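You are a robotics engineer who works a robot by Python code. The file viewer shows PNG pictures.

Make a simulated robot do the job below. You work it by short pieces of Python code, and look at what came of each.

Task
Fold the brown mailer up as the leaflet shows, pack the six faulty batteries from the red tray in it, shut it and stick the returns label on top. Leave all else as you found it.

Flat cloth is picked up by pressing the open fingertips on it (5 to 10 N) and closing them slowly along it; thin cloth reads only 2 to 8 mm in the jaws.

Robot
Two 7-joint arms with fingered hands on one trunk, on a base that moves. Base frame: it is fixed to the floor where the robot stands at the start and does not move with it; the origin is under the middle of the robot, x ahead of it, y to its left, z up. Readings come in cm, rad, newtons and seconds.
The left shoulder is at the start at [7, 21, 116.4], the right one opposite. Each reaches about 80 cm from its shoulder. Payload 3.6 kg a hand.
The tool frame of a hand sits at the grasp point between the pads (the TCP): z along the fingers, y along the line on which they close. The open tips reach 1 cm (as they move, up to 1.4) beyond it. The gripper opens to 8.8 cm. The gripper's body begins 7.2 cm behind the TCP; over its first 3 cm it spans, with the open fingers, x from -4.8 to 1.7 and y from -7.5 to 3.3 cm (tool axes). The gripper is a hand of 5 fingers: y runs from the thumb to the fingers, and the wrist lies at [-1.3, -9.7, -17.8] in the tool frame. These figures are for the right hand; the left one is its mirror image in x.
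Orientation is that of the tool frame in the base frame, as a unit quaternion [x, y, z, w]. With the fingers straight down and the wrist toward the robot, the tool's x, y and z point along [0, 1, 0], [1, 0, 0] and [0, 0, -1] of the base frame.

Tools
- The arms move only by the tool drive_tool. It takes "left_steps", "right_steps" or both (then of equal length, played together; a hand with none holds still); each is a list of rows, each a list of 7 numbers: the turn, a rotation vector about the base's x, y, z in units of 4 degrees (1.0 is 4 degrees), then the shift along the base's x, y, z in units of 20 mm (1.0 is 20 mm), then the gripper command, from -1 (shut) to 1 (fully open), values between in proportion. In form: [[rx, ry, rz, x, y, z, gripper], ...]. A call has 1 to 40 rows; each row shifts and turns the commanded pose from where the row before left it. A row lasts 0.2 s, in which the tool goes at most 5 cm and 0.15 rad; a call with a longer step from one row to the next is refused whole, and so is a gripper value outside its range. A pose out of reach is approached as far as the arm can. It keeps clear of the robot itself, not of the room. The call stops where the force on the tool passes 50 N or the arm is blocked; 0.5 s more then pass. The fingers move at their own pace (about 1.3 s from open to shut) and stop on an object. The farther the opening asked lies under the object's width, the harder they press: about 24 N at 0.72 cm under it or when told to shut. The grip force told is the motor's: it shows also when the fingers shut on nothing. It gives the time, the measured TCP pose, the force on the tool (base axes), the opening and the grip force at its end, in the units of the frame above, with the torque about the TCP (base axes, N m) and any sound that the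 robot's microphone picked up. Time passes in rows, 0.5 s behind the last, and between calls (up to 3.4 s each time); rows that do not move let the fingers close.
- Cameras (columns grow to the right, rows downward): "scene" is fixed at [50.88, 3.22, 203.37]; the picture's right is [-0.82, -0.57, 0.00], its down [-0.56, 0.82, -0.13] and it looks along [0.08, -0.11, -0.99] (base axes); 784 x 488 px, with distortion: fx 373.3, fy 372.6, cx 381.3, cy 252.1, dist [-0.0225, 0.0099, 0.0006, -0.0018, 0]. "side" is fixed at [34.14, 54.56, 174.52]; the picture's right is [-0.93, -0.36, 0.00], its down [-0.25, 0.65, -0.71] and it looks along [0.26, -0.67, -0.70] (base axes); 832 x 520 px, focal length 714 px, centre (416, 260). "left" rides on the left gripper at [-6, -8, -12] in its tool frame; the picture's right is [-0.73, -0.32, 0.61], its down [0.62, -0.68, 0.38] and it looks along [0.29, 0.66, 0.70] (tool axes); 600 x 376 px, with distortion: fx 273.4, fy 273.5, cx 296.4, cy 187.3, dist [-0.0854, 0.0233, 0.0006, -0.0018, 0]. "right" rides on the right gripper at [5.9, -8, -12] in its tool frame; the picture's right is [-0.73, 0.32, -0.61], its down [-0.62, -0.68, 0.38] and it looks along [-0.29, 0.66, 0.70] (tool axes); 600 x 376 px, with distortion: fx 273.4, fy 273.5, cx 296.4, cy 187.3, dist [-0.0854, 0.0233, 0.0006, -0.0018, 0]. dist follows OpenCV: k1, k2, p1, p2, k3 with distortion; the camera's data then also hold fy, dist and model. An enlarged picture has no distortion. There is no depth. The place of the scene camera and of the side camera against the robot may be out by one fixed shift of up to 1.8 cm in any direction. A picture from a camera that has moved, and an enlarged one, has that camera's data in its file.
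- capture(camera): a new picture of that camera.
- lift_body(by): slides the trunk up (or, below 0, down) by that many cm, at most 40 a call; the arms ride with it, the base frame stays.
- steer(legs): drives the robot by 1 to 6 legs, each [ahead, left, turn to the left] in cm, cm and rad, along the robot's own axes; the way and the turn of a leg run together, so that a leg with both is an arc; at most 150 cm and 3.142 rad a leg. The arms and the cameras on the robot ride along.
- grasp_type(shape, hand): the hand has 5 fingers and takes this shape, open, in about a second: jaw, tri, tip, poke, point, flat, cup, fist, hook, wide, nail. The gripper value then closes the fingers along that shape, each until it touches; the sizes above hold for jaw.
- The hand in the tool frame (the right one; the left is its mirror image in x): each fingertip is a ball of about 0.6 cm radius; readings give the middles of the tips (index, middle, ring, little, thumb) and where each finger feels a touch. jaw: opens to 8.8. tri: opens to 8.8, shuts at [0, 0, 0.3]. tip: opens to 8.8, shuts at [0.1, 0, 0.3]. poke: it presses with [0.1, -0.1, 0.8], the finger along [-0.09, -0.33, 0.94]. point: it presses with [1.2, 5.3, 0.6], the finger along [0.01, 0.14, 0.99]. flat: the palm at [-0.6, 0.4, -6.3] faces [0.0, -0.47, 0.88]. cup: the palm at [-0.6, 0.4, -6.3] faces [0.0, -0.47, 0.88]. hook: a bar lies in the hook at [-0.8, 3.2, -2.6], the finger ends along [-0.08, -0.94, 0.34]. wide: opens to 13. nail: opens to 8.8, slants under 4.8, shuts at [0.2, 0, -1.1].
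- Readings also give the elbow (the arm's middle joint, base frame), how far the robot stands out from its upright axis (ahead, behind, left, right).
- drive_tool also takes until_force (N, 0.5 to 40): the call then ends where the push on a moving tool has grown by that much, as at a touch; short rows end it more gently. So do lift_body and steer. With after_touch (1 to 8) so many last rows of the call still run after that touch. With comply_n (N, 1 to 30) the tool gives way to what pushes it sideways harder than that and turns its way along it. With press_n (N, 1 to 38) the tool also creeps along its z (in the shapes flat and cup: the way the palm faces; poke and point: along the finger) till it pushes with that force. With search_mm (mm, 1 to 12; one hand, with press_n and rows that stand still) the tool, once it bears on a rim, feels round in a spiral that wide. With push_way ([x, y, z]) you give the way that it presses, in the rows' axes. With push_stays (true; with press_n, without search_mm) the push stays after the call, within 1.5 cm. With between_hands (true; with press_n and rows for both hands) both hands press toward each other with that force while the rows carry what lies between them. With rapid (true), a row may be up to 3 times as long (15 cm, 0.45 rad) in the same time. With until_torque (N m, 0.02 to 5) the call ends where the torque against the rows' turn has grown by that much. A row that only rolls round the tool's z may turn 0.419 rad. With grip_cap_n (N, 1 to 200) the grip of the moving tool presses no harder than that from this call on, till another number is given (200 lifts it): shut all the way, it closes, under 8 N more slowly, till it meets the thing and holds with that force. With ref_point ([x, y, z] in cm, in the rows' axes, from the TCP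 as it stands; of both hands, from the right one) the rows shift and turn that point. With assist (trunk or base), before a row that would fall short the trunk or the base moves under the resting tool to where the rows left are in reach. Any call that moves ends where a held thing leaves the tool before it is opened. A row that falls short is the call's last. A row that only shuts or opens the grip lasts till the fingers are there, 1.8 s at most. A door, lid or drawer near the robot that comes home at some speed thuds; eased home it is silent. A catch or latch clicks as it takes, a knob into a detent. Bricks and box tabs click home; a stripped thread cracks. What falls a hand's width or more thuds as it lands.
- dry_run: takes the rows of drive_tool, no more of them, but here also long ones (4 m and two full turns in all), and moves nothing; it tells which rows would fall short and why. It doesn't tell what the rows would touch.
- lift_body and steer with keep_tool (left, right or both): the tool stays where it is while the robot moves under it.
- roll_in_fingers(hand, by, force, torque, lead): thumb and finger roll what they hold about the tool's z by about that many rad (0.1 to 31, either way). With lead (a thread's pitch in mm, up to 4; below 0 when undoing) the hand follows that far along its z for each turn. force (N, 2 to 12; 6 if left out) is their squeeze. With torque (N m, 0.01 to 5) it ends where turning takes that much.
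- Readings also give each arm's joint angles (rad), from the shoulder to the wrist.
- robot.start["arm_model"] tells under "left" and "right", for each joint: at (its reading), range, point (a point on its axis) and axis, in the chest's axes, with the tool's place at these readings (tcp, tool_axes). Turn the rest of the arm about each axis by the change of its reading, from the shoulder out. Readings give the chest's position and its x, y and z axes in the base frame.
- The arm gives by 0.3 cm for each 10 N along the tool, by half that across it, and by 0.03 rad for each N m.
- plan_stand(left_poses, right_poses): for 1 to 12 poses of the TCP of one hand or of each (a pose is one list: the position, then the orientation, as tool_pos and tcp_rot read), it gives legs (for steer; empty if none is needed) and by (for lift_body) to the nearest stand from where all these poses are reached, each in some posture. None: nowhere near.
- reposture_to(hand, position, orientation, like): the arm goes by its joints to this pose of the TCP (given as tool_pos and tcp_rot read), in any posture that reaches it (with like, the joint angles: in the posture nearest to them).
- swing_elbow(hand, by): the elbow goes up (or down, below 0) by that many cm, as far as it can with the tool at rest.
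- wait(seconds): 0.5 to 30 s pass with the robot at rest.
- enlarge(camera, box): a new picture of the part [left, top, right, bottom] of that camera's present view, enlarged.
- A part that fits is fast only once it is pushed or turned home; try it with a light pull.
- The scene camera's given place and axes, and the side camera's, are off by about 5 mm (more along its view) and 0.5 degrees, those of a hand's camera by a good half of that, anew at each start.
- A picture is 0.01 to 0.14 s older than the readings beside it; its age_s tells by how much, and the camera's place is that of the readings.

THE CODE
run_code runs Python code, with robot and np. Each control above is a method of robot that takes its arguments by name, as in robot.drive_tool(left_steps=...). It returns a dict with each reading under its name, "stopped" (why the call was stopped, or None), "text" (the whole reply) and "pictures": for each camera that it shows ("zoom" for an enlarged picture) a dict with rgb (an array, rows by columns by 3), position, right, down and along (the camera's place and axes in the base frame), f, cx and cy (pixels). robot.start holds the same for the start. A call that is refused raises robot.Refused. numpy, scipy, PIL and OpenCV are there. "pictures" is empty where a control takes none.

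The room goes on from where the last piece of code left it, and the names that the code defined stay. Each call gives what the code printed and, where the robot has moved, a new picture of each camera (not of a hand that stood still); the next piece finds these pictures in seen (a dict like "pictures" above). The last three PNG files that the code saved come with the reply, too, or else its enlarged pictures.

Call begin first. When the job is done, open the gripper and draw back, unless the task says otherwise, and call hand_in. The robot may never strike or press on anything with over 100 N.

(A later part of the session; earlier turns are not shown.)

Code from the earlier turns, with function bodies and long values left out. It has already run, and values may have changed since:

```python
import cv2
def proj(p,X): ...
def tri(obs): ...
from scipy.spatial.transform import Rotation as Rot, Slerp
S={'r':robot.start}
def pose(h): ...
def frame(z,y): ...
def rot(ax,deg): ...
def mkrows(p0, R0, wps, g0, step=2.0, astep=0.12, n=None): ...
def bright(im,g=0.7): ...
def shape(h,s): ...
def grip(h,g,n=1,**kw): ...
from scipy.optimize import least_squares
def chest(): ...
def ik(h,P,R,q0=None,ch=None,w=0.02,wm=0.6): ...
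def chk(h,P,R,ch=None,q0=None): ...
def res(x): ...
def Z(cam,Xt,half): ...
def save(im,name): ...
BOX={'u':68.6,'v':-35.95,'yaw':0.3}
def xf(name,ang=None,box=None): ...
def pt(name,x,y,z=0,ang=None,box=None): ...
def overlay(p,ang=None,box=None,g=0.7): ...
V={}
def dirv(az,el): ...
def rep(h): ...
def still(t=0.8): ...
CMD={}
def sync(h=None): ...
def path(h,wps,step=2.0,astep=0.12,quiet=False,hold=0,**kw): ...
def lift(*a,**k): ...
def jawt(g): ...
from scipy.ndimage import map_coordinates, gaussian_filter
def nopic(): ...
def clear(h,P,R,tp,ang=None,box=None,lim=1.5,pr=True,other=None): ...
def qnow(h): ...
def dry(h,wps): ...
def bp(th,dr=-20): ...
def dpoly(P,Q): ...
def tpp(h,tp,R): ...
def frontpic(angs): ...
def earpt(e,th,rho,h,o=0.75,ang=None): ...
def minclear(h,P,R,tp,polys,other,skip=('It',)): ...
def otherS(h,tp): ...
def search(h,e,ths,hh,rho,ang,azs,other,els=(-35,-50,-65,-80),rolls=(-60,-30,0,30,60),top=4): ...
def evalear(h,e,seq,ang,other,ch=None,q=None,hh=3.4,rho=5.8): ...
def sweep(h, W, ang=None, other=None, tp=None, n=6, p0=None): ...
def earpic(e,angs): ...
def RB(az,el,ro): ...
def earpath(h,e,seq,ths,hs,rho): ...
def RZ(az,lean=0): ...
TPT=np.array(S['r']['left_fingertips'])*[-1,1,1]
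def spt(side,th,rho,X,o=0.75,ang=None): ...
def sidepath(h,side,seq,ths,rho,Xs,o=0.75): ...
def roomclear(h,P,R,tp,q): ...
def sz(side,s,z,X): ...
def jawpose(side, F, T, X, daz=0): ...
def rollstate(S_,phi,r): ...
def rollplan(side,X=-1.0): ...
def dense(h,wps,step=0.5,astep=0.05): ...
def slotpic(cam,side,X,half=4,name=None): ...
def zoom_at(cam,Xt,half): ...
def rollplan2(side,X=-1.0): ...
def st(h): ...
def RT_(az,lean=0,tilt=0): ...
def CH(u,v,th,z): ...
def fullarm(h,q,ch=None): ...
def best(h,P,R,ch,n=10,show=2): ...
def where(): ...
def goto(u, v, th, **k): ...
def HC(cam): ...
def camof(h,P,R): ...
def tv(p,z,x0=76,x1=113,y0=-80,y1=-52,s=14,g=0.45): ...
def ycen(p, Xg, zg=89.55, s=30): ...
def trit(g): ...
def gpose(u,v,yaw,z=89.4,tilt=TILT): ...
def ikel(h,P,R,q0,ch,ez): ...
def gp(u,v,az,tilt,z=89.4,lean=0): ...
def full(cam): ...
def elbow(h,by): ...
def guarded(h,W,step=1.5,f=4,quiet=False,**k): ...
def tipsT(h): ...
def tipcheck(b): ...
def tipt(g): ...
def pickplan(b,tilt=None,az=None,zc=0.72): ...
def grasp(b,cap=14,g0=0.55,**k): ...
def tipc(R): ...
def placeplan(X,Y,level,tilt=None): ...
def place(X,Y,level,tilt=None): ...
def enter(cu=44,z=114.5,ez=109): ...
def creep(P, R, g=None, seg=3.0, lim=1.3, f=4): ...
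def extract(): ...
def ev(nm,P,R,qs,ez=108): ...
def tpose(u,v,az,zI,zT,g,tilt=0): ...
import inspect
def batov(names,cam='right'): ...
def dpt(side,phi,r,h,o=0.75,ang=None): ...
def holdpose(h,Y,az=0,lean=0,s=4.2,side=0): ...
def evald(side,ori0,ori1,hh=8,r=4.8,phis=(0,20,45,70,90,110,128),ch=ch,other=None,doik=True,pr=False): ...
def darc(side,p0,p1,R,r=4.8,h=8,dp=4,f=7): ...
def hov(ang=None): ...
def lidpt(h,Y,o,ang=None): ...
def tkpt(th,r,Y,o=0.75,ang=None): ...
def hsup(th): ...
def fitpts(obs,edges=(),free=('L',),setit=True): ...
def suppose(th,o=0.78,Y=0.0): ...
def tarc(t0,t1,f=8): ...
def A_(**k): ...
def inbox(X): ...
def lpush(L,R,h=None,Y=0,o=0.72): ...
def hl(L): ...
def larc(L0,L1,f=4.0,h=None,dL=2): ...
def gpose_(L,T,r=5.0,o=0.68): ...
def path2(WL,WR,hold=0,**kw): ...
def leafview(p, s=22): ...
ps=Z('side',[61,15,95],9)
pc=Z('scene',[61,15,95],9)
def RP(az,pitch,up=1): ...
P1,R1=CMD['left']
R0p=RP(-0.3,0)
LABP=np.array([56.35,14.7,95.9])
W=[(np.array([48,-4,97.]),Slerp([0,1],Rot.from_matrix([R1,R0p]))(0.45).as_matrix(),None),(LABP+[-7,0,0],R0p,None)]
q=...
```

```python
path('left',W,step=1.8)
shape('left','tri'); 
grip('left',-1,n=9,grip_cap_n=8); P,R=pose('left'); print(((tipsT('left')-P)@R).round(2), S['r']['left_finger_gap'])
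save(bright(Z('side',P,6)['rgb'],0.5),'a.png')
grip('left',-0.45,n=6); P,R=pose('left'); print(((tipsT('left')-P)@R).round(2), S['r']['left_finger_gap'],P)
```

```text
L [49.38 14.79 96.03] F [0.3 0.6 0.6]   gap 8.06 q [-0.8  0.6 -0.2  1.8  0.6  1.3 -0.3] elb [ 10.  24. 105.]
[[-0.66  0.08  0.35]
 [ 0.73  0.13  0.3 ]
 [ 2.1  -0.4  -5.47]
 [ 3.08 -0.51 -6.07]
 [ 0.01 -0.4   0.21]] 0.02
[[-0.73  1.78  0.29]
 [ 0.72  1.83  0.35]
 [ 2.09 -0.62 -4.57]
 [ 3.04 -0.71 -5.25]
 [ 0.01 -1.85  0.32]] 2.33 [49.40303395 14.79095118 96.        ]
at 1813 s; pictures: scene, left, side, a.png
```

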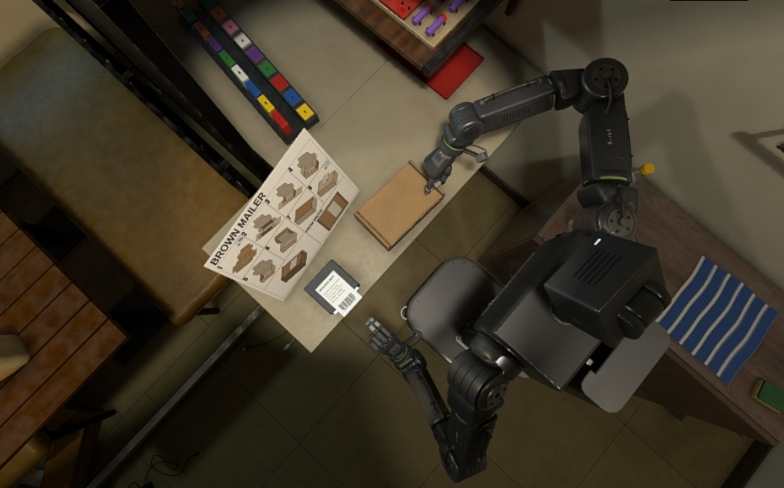

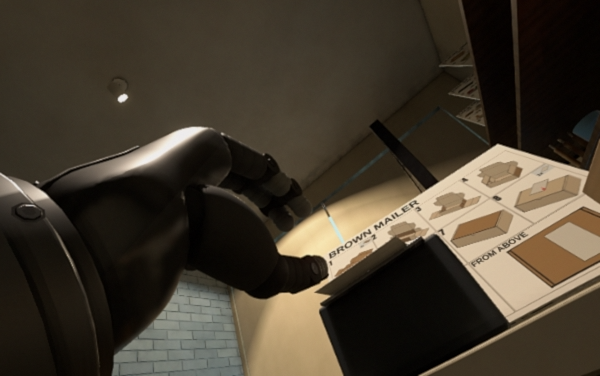

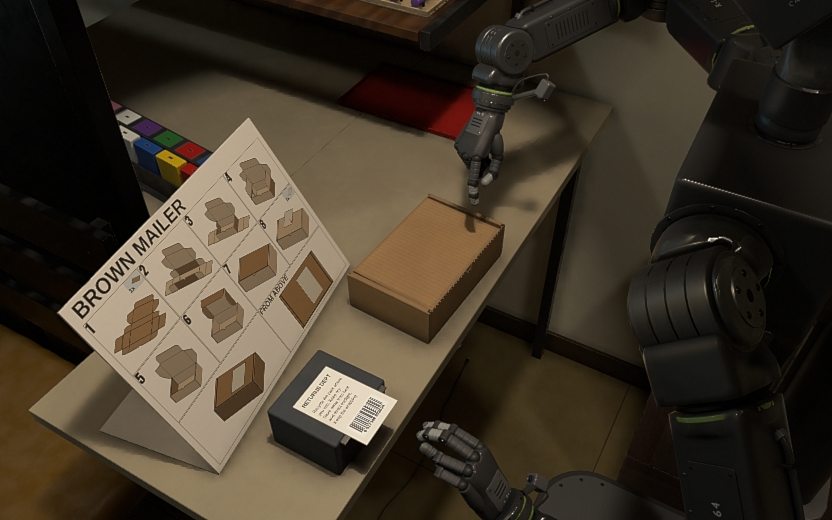

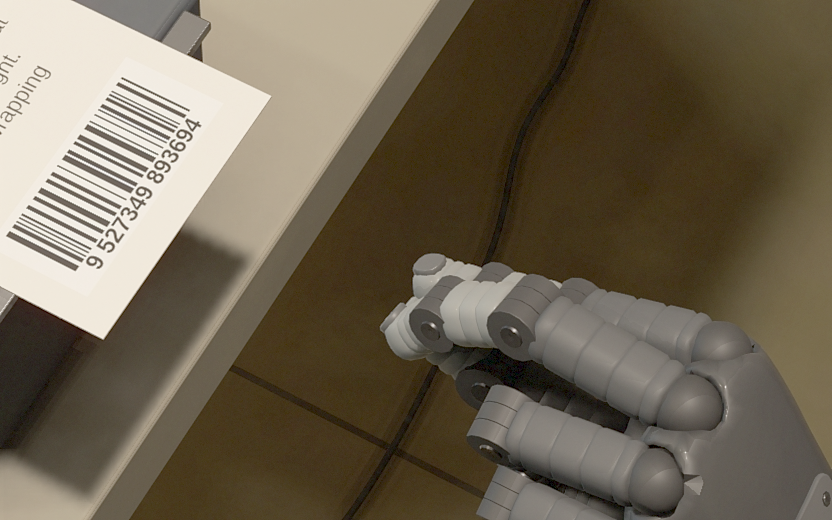

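```python
shape('left','jaw'); grip('left',-0.45,n=7); sync('left')
LABP=np.array([56.35,14.9,95.9])
ok=guarded('left',[(LABP+[-2.2,0,0],R0p,None)],step=1,f=2)
P,R=pose('left'); print(tipsT('left').round(2))
def labov(p,C=None):
    im=bright(p['rgb'],0.45).copy(); C=np.array([[67,11.33,95.86],[67.05,18.93,95.86],[55.63,19.0,95.84],[55.63,11.37,95.84]]) if C is None else C
    cv2.polylines(im,[np.round(proj(p,C)*8).astype(np.int32)],True,(0,255,255),1,cv2.LINE_AA,3); return im
save(labov(Z('left',[56,15,95.8],6)),'a.png'); save(labov(Z('side',[56,15,95.8],6)),'b.png')
```

```text
L [54.19 14.75 95.86] F [ 0.1 -0.1 -0.1]   gap 2.34 q [-0.6  0.5 -0.2  1.8  0.6  1.2 -0.3] elb [ 13.  22. 102.]
[[54.64 14.26 97.68]
 [54.48 15.71 97.74]
 [54.29 17.07 97.83]
 [53.21 18.32 97.83]
 [54.46 14.72 94.02]]
at 1819 s; pictures: scene, left, side, a.png, b.png
```

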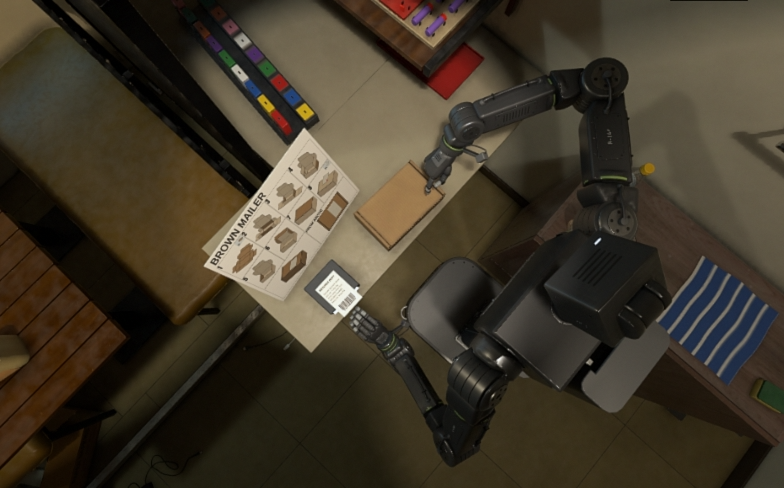

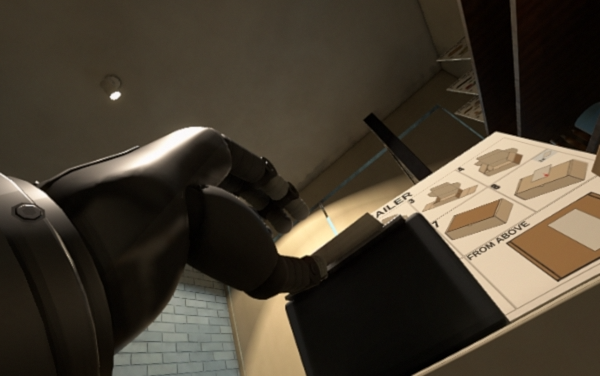

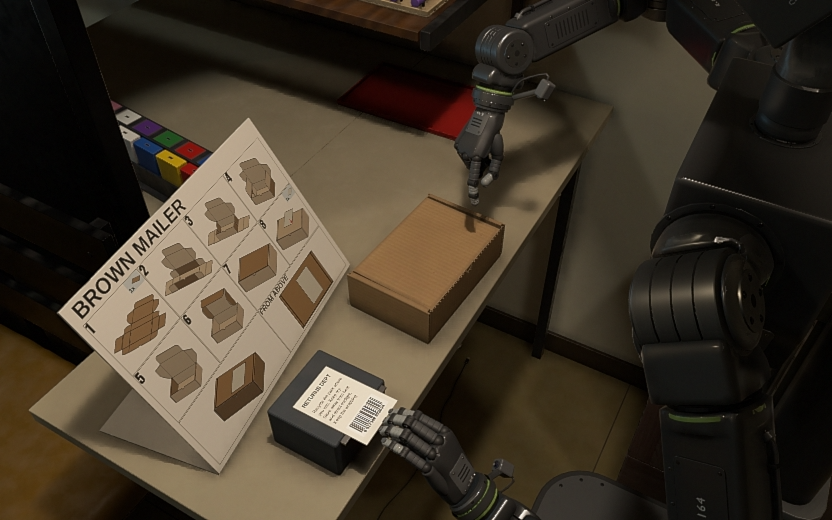

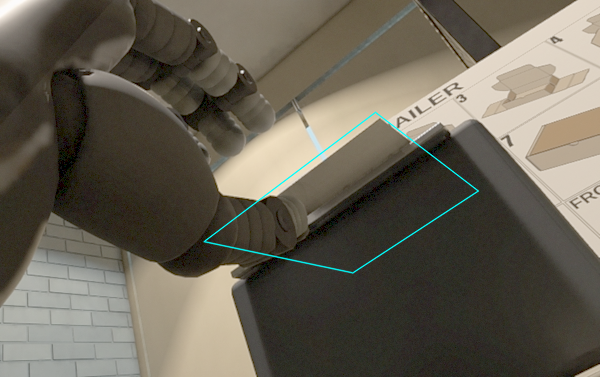

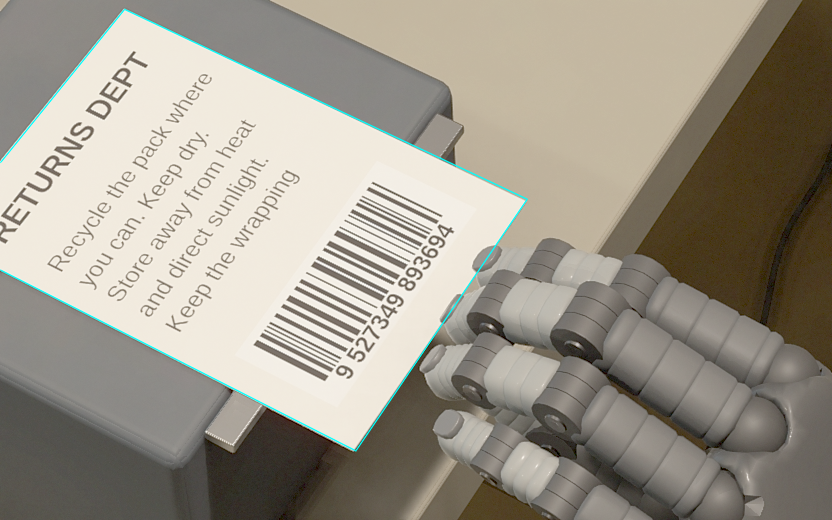

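```python
LABP=np.array([56.4,14.9,95.82])
ok=guarded('left',[(LABP,R0p,None)],step=0.4,f=2)
if ok:
    grip('left',-0.7,n=3,grip_cap_n=8); grip('left',-0.85,n=3,grip_cap_n=8); grip('left',-1,n=5,grip_cap_n=8); rep('left'); print(S['r']['left_grip_force']); print(tipsT('left').round(2))
save(labov(Z('left',[56,15,95.8],6)),'a.png'); save(labov(Z('side',[60,15,95.8],7)),'b.png')
```

```text
L [56.28 14.92 95.92] F [-0.3  0.2  0.7]   gap 2.34 q [-0.6  0.5 -0.2  1.8  0.6  1.1 -0.3] elb [ 14.  22. 102.]
L [56.29 14.91 95.9 ] F [0.4 0.5 0.6]  mean [-0.37 -0.04  0.14]  touch IMRT gap 0.13 q [-0.6  0.5 -0.2  1.8  0.6  1.1 -0.3] elb [ 14.  22. 102.]
8.6
[[56.55 14.41 96.39]
 [56.65 15.78 96.5 ]
 [56.31 17.26 96.46]
 [55.24 18.53 96.2 ]
 [56.38 14.82 95.49]]
at 1825 s; pictures: scene, left, side, a.png, b.png
```

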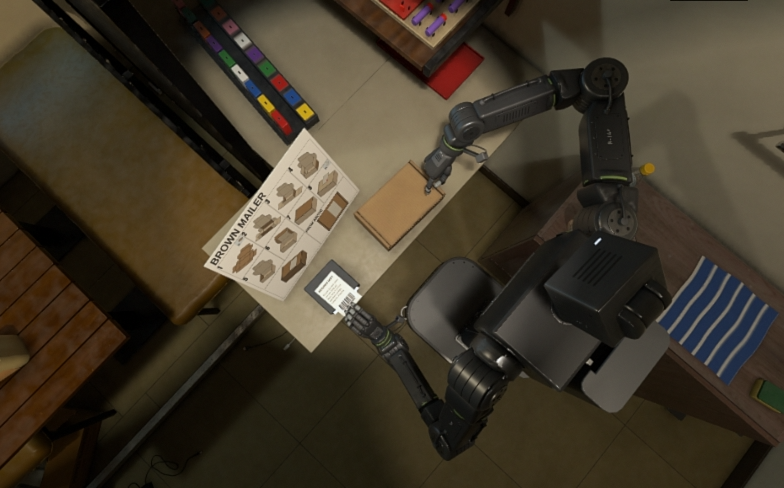

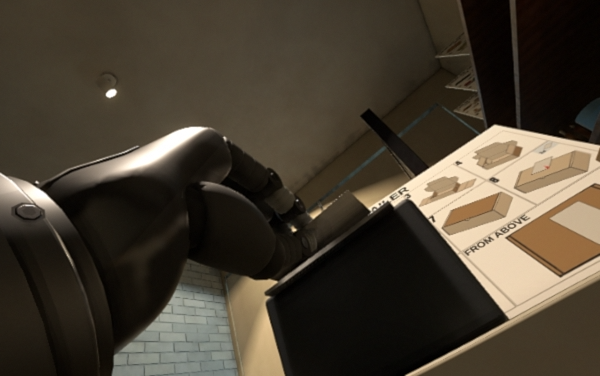

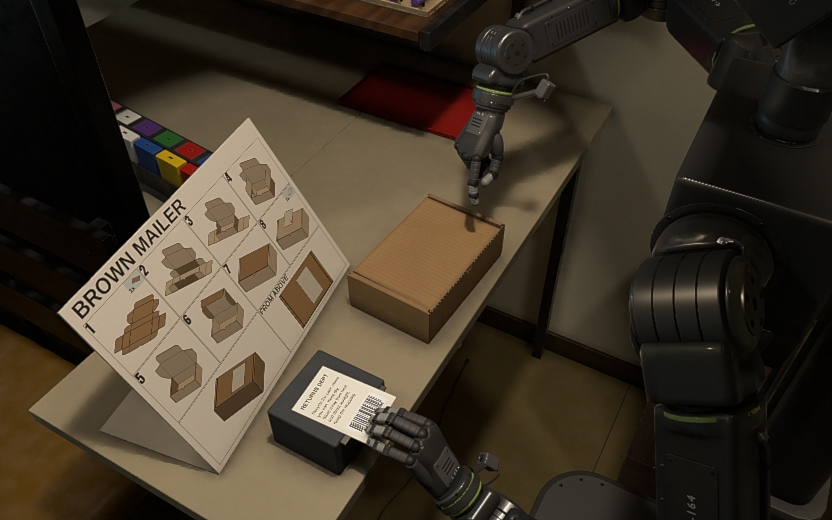

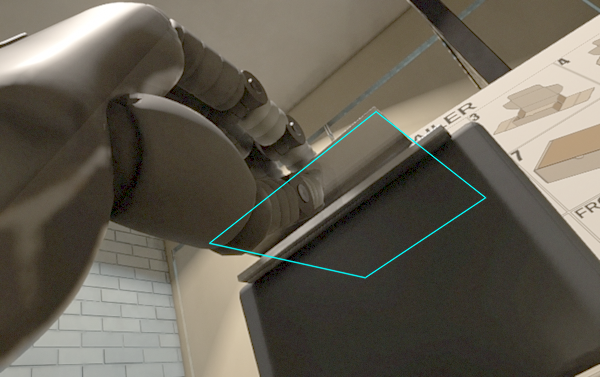

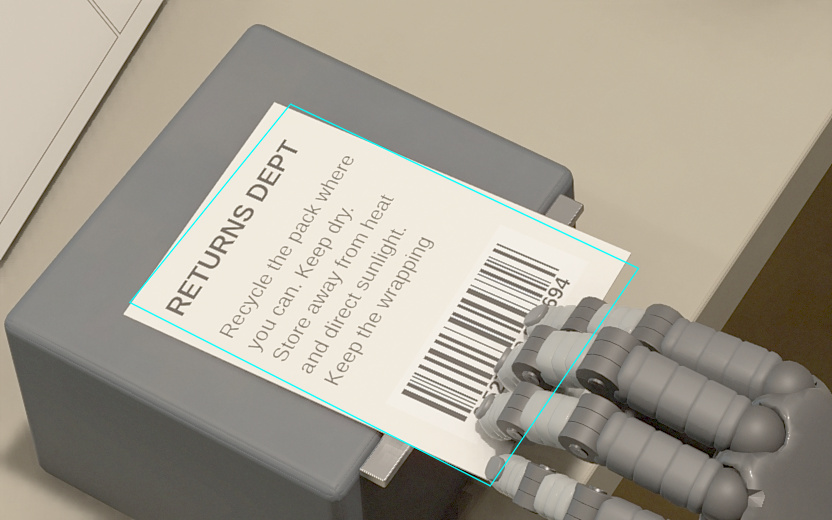

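```python
sync('left'); P1,R1=CMD['left']
r=path('left',[(P1+[0,0,2.0],R1,None)],step=0.2,until_force=4,hold=3); print(tipsT('left').round(2))
V['side']=Z('side',[60,15,97],8); V['scene']=Z('scene',[60,15,97],8)
save(labov(Z('left',[58,15,97.5],8)),'a.png'); save(labov(V['side']),'b.png'); save(labov(V['scene']),'c.png')
```

```text
L [56.46 15.05 97.63] F [-0.  -0.4 -1. ]  mean [-0.27 -0.26  0.  ]  touch IMRT gap 0.0 q [-0.6  0.5 -0.2  1.8  0.6  1.1 -0.3] elb [ 14.  23. 102.]
[[56.79 14.54 98.1 ]
 [56.81 16.04 98.24]
 [56.46 17.46 98.16]
 [55.47 18.61 97.82]
 [56.67 14.99 97.22]]
at 1828 s; pictures: scene, left, side, a.png, b.png, c.png
```

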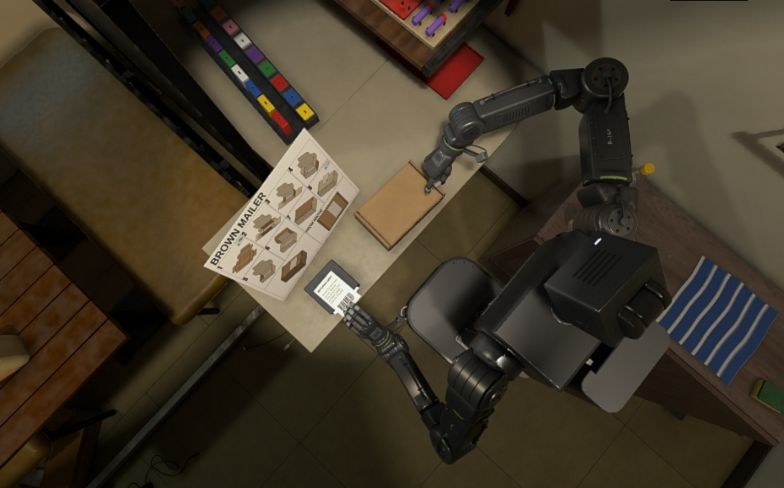

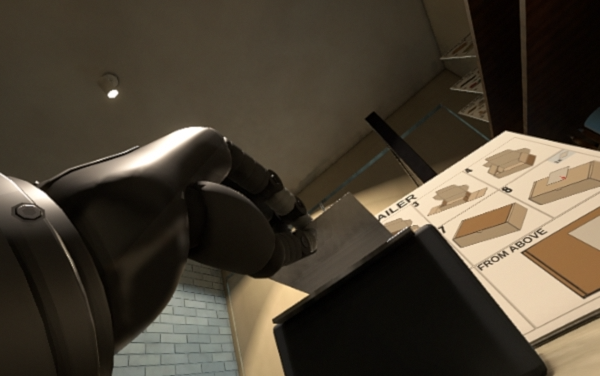

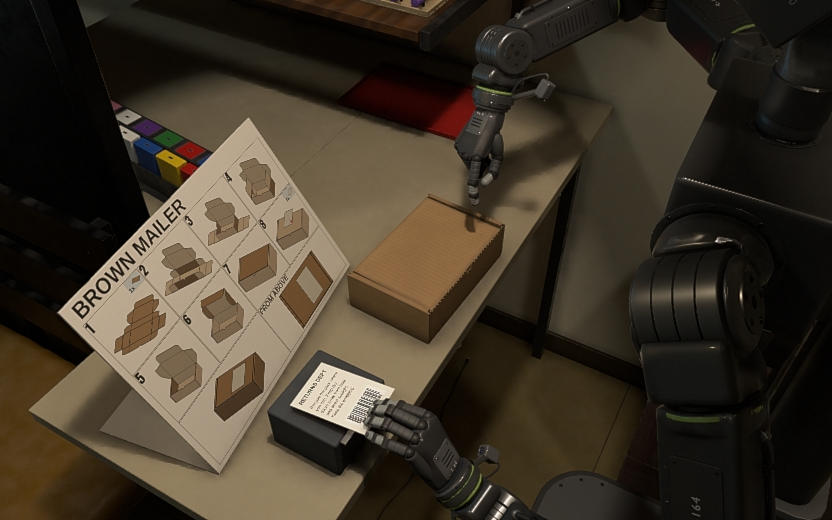

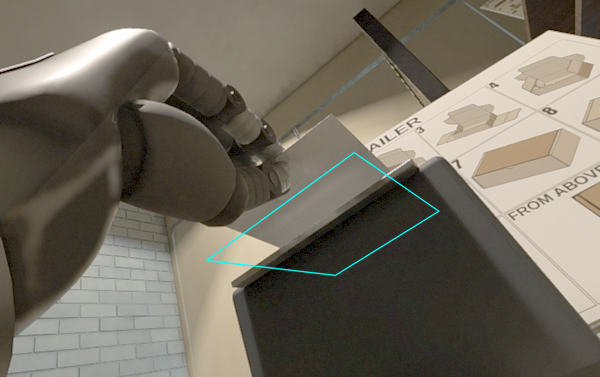

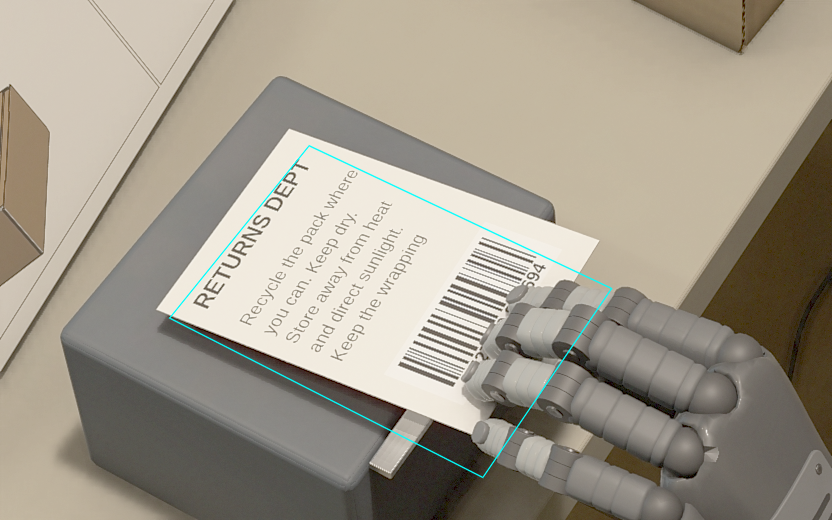

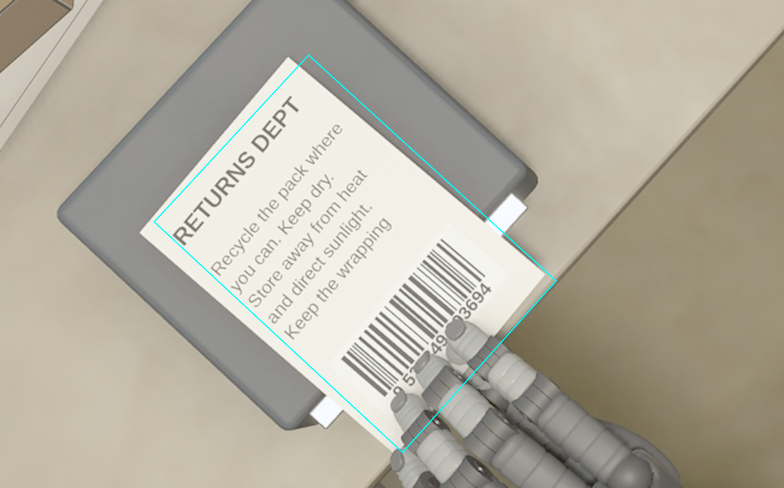

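```python
LC=np.array([[5.7,-3.8,0],[5.7,3.8,0],[-5.7,3.8,0],[-5.7,-3.8,0]])  # far-right, far-left, near-left, near-right
def labR(x): return rot([0,0,1],x[3])@rot([0,1,0],x[4])@rot([1,0,0],x[5])
def labC(x): return x[:3]+LC@labR(x).T
def fitlab(x0,cams=('side','scene'),half=8,wins=(22,8,4),show=True,near=False):
    x=np.array(x0,float); pics={c:Z(c,x[:3],half) for c in cams}
    G={c:gaussian_filter(p['rgb'][...,2].astype(float),0.8) for c,p in pics.items()}
    segs=[(0,1,0.08,0.92),(1,2,0.05,0.72),(0,3,0.05,0.9)]+([(3,2,0.05,0.95)] if near else [(3,2,0.03,0.17)])
    for w in wins:
        obs=[]
        for c,p in pics.items():
            q=proj(p,labC(x)); cen=q.mean(0)
            for i,j,s0,s1 in segs:
                d=(q[j]-q[i])/np.linalg.norm(q[j]-q[i]); n=np.array([d[1],-d[0]]); n*=np.sign(n@(q[i]-cen))
                for s in np.linspace(s0,s1,max(3,int(16*(s1-s0)))):
                    m=q[i]+(q[j]-q[i])*s; ts=np.arange(-w,w+.01,0.25); pts=m+ts[:,None]*n
                    if pts.min()<3 or pts[:,0].max()>G[c].shape[1]-4 or pts[:,1].max()>G[c].shape[0]-4: continue
                    f=lambda o: map_coordinates(G[c],[(pts+o*n)[:,1],(pts+o*n)[:,0]],order=1)
                    g=np.minimum(f(-1.5),f(-4))-np.maximum(f(1.5),f(4))+0.3*(f(-0.7)-f(0.7)); k=np.argmax(g)
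                    if g[k]>20: obs.append((c,i,j,pts[k]))
        def f(x):
            Q={c:proj(p,labC(x)) for c,p in pics.items()}; r=[]
            for c,i,j,m in obs:
                q=Q[c]; d=(q[j]-q[i])/np.linalg.norm(q[j]-q[i]); e=m-q[i]; r.append(d[0]*e[1]-d[1]*e[0])
            return np.array(r)
        s=least_squares(f,x,loss='soft_l1',f_scale=1); x=s.x
    print('label',x.round(2),'n',len(obs),'med res',np.median(np.abs(s.fun)).round(2))
    if show:
        for c,p in pics.items(): save(labov(p,labC(x)),c+'_z.png')
    return x
def labrel(x):
    P,R=pose('left'); c=(x[:3]-P)@R; Rr=R.T@labR(x); print('in hand',c.round(2),'axis',Rr[:,0].round(3),'normal',Rr[:,2].round(3)); return c,Rr
def labpred(rel,P=None,R=None):
    if P is None: P,R=pose('left')
    e=Rot.from_matrix(R@rel[1]).as_euler('ZYX',degrees=True); return np.r_[P+R@rel[0],e]
XL=fitlab([61.5,15.5,97.3,2,5,0]); REL=labrel(XL)
sync('left'); P1,R1=CMD['left']
r=path('left',[(P1+[0,0,5.0],R1,None)],step=0.6,hold=2); still(2)
XL=fitlab(labpred(REL)); REL=labrel(XL)
```

```text
label [61.47 15.44 97.62  2.04  5.41 -1.3 ] n 78 med res 0.25
in hand [ 0.4  -0.02  5.01] axis [ 0.04  -0.096  0.995] normal [0.025 0.995 0.095]
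L [ 56.32  14.92 102.87] F [ 0.  -0.2  0. ]  mean [0.11 0.49 0.23]  touch IMRT gap 0.01 q [-0.7  0.6 -0.1  2.   0.7  1.  -0.3] elb [ 12.  23. 104.]
label [ 61.28  15.3  102.5    0.66   8.33  -1.33] n 78 med res 0.22
in hand [ 0.39 -0.37  4.97] axis [ 0.016 -0.147  0.989] normal [0.024 0.989 0.147]
at 1833 s; pictures: scene, left, side, side_z.png, scene_z.png
```

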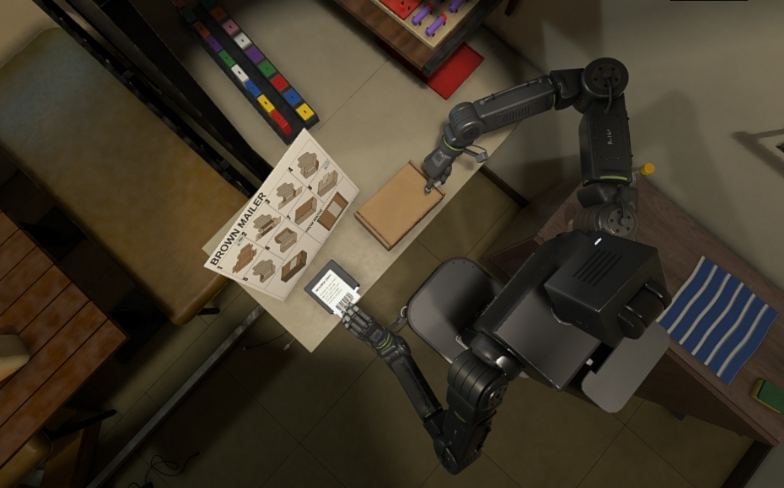

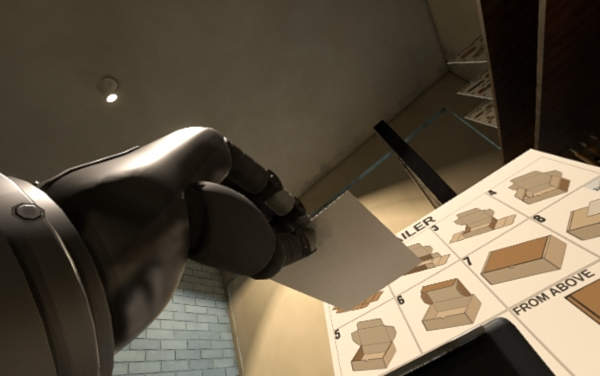

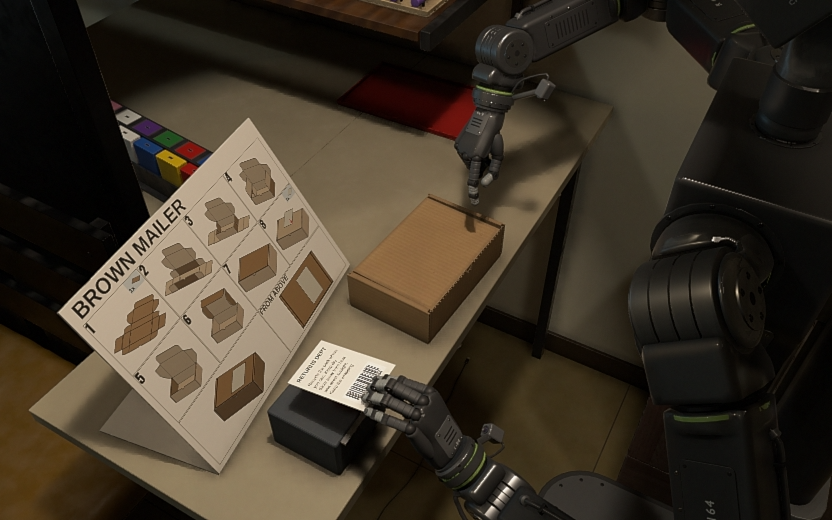

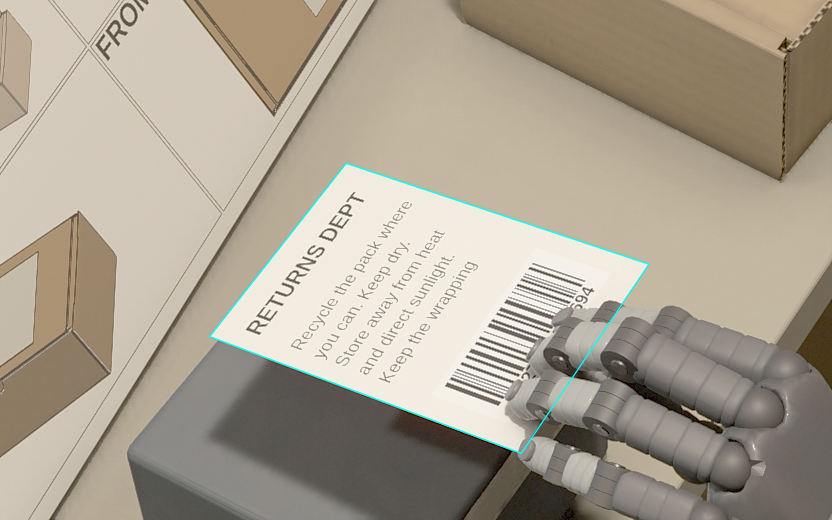

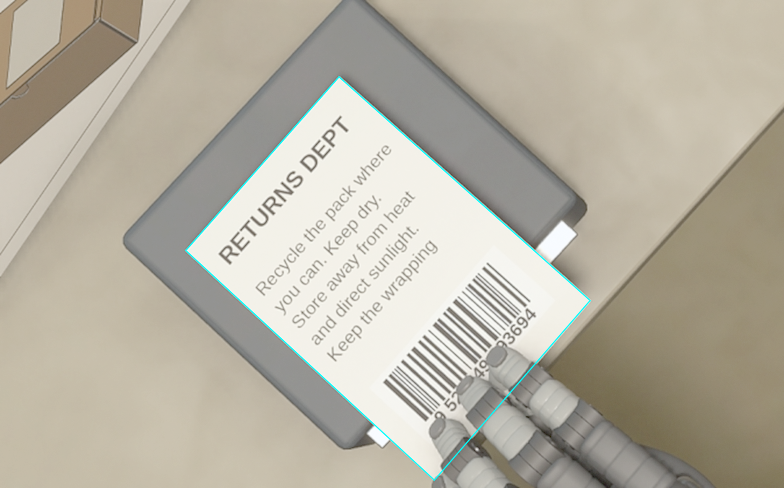

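```python
def labtarget(tilt):
    # far edge on its final line on the lid
    Rb,tb=xf('base'); zl=pt('L',14.67+1.85,0,-0.13)[2]
    far=pt('base',5.7,-2.0,0); far[2]=zl+0.03; Rl=rot([0,0,1],BOX['yaw'])@rot([0,1,0],tilt)
    return far-Rl@[5.7,0,0],Rl
def handfor(c,Rl,rel):
    R=Rl@rel[1].T; return c-R@rel[0],R
TL=((tipsT('left')-pose('left')[0])@pose('left')[1]*[-1,1,1])
for tilt in (14,17,20,24):
    P,R=handfor(*labtarget(tilt),REL); print(tilt,inbox(P).round(2),end=''); clear('left',P,R,TL,lim=2)
    print('   open',end=''); clear('left',P+R@[0,0.55,0],R,jawt(-0.7),lim=2)
    q=chk('left',P,R,q0=np.array([-0.1,0.4,-1.1,1.9,1.7,0.9,-1.4])); print(fullarm('left',q))
sync('right'); P1,R1=CMD['right']; path('right',[(P1+[3,-9,3],R1,None)],step=1.5)
V['scene']=Z('scene',pt('base',0,0,7),14); V['side']=Z('side',pt('base',0,0,5),14)
save(overlay(V['scene']),'a.png'); save(overlay(V['side']),'b.png'); save(bright(V['scene']['rgb'],0.6),'c.png')
```

```text
14 [-4.74 -2.3   9.56]    F:0.1/T L:0.6/T T:0.6/T
   open    F:0.0/T L:0.4/T T:0.4/T
left err 0.00 minmarg 0.30 j6 q [ 0.03  0.14 -1.05  1.58  0.98  1.11 -1.15] elb [28.  9. 95.] wr [ 43. -16.  90.]
{}
17 [-4.61 -2.3  10.1 ]    F:0.5/T L:1.1/T T:1.1/T
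   open    F:0.5/T L:1.0/T T:1.0/T
left err 0.00 minmarg 0.30 j6 q [ 0.07  0.17 -1.11  1.64  1.12  1.11 -1.25] elb [29. 10. 96.] wr [ 42. -16.  91.]
{}
20 [-4.45 -2.3  10.64]    F:1.1/T L:1.7/T T:1.7/T
   open    F:1.1/T L:1.7/T T:1.7/T
left err 0.00 minmarg 0.30 j6 q [ 0.1   0.2  -1.15  1.7   1.24  1.11 -1.35] elb [30. 11. 96.] wr [ 42. -16.  93.]
{}
24 [-4.2  -2.3  11.34]    
   open    
left err 0.00 minmarg 0.34 j6 q [ 0.09  0.2  -1.14  1.78  1.35  1.07 -1.45] elb [30. 11. 96.] wr [ 42. -16.  95.]
{}
R [ 63.51 -36.93 106.62] F [0.  0.6 1. ]   gap 8.08 q [ 1.7  1.1 -1.7  1.8  2.  -1.2 -0.6] elb [ 42. -61. 128.]
at 1836 s; pictures: scene, right, left, side, a.png, b.png, c.png
```

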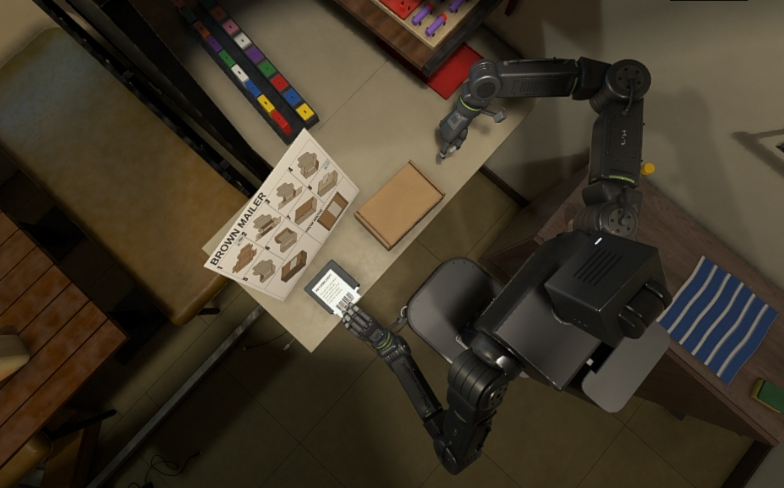

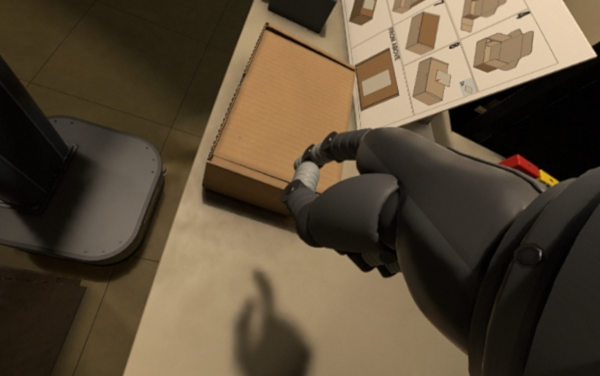

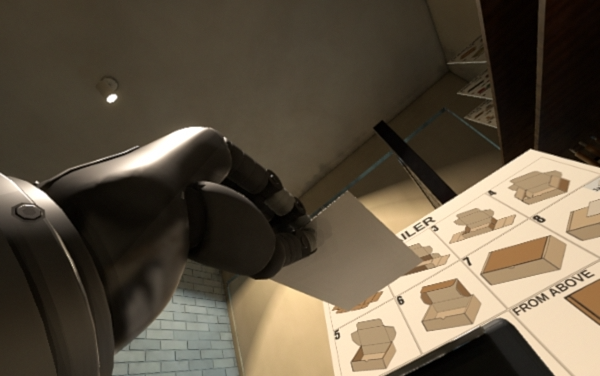

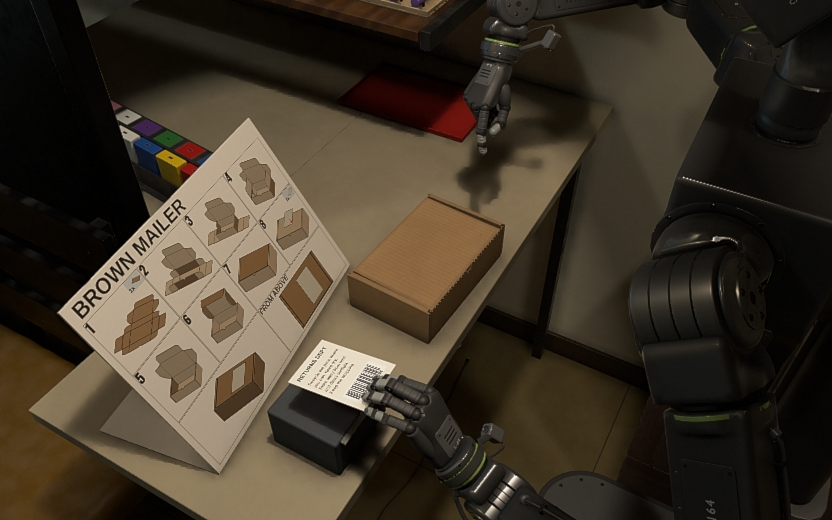

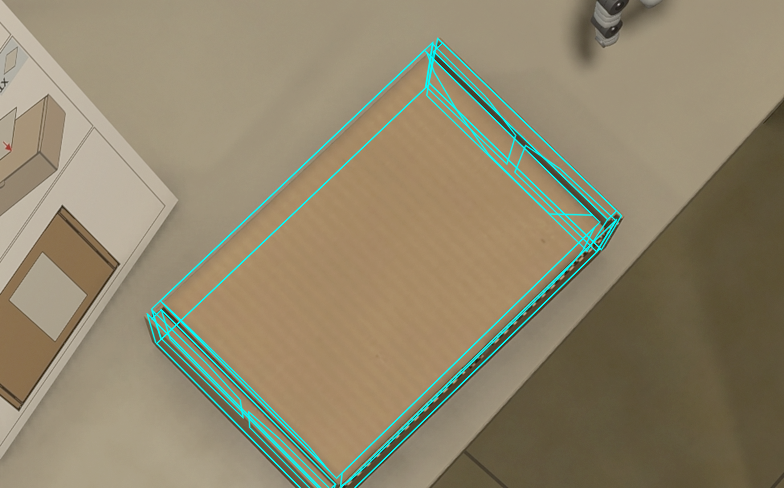

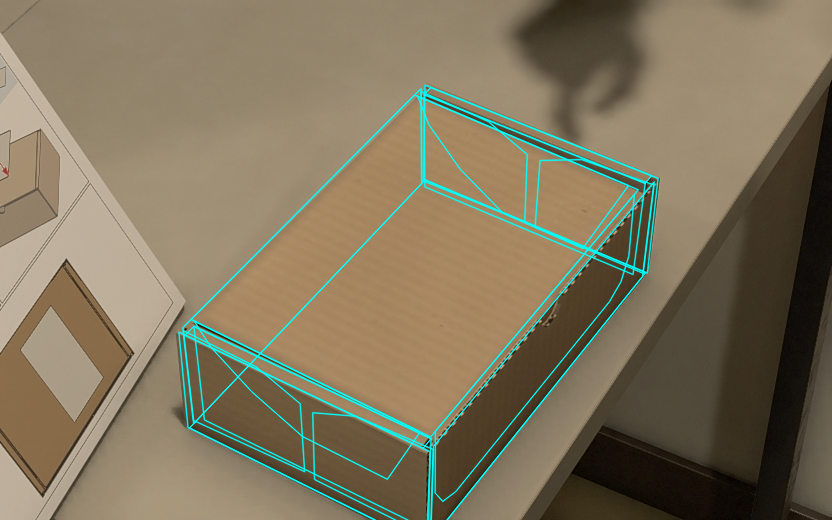

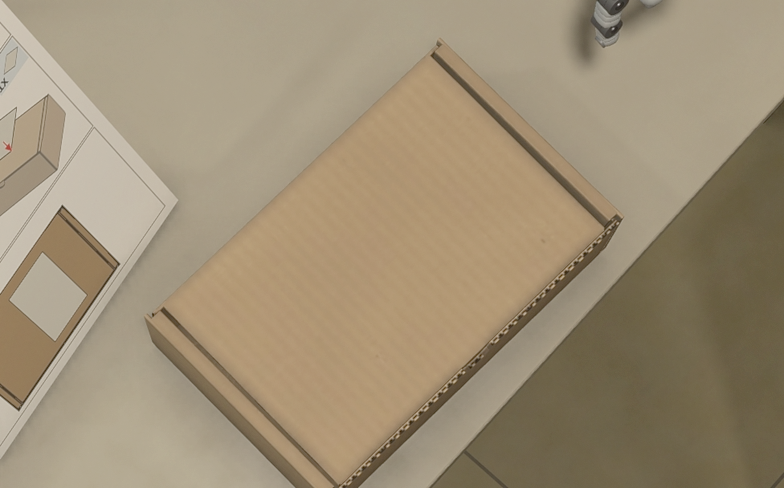

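```python
Pt,Rt=handfor(*labtarget(20),REL); sync('left'); P1,R1=CMD['left']
W=[(np.array([60,12,103.]),R1,None),(np.array([60.5,-4,102.5]),Slerp([0,1],Rot.from_matrix([R1,Rt]))(0.6).as_matrix(),None),(Pt+[0,0,2.8],Rt,None)]
sweep('left',W,tp=TL,other=(*CMD['right'],TPT)); print(robot.dry_run(left_steps=mkrows(P1,R1,W+[(Pt,Rt,None)],-1,2,0.1))['text'][:300])
```

```text
seg 0 
 seg 1 
 seg 2 
every row is in reach
left fingertips at the last pose, as now bent (base frame): [[58.7, -27.4, 99.0], [59.1, -26.0, 99.1], [59.2, -24.6, 99.2], [58.3, -23.1, 99.0], [58.5, -26.9, 98.2]]
at 1836 s; pictures: scene, left, side
```

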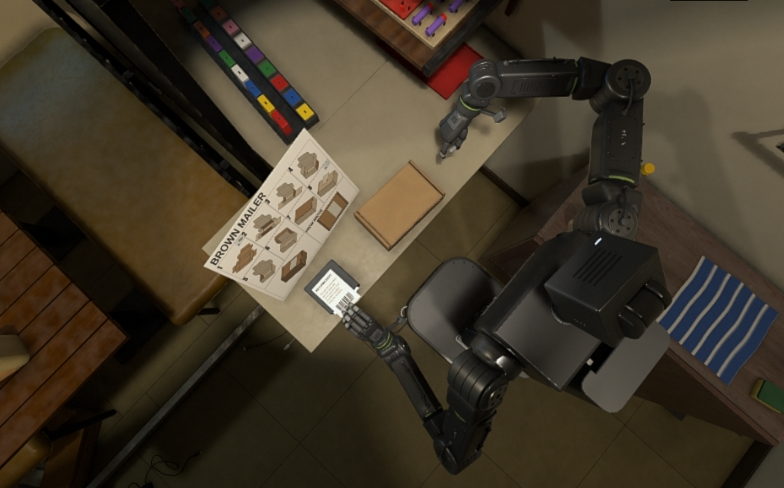

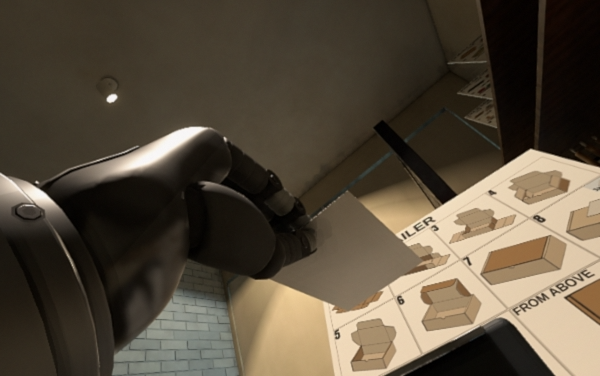

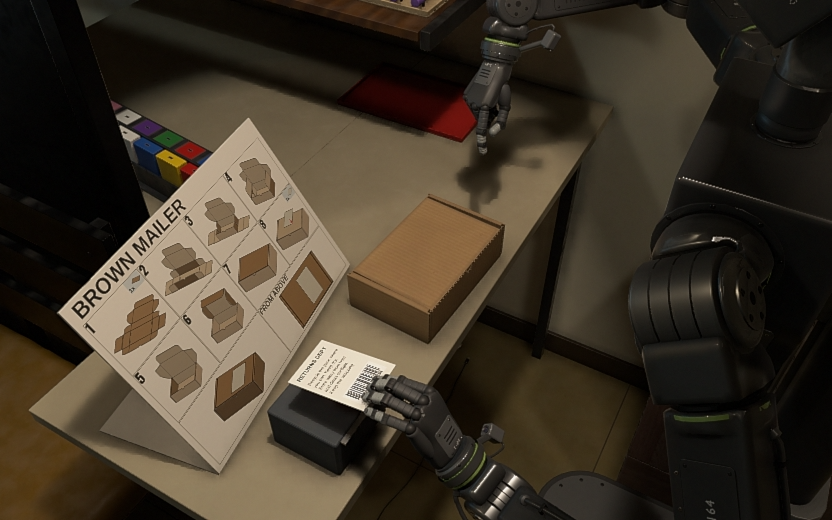

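```python
r=path('left',W,step=1.2,astep=0.06,hold=3); print(r['stopped'],fullarm('left',qnow('left')))
XL=fitlab(labpred(REL)); REL=labrel(XL); print(inbox(labC(XL)).round(2))
```

```text
L [ 61.3  -19.14 101.46] F [-0.5 -0.4  0.2]  mean [-0.16 -0.2  -0.03]  touch IMRT gap 0.0 q [-0.3 -0.1 -0.7  1.8  0.6  0.7 -1.1] elb [19.  3. 96.]
None {}
label [ 6.627e+01 -1.935e+01  9.965e+01 -3.670e+00  2.127e+01 -3.000e-02] n 74 med res 0.49
in hand [ 0.2  -0.78  5.23] axis [ 0.018 -0.169  0.985] normal [0.031 0.985 0.168]
[[ 5.68 -6.24  9.54]
 [ 5.66  1.36  9.54]
 [-4.96  1.35 13.67]
 [-4.95 -6.25 13.68]]
at 1843 s; pictures: scene, left, side, side_z.png, scene_z.png
```

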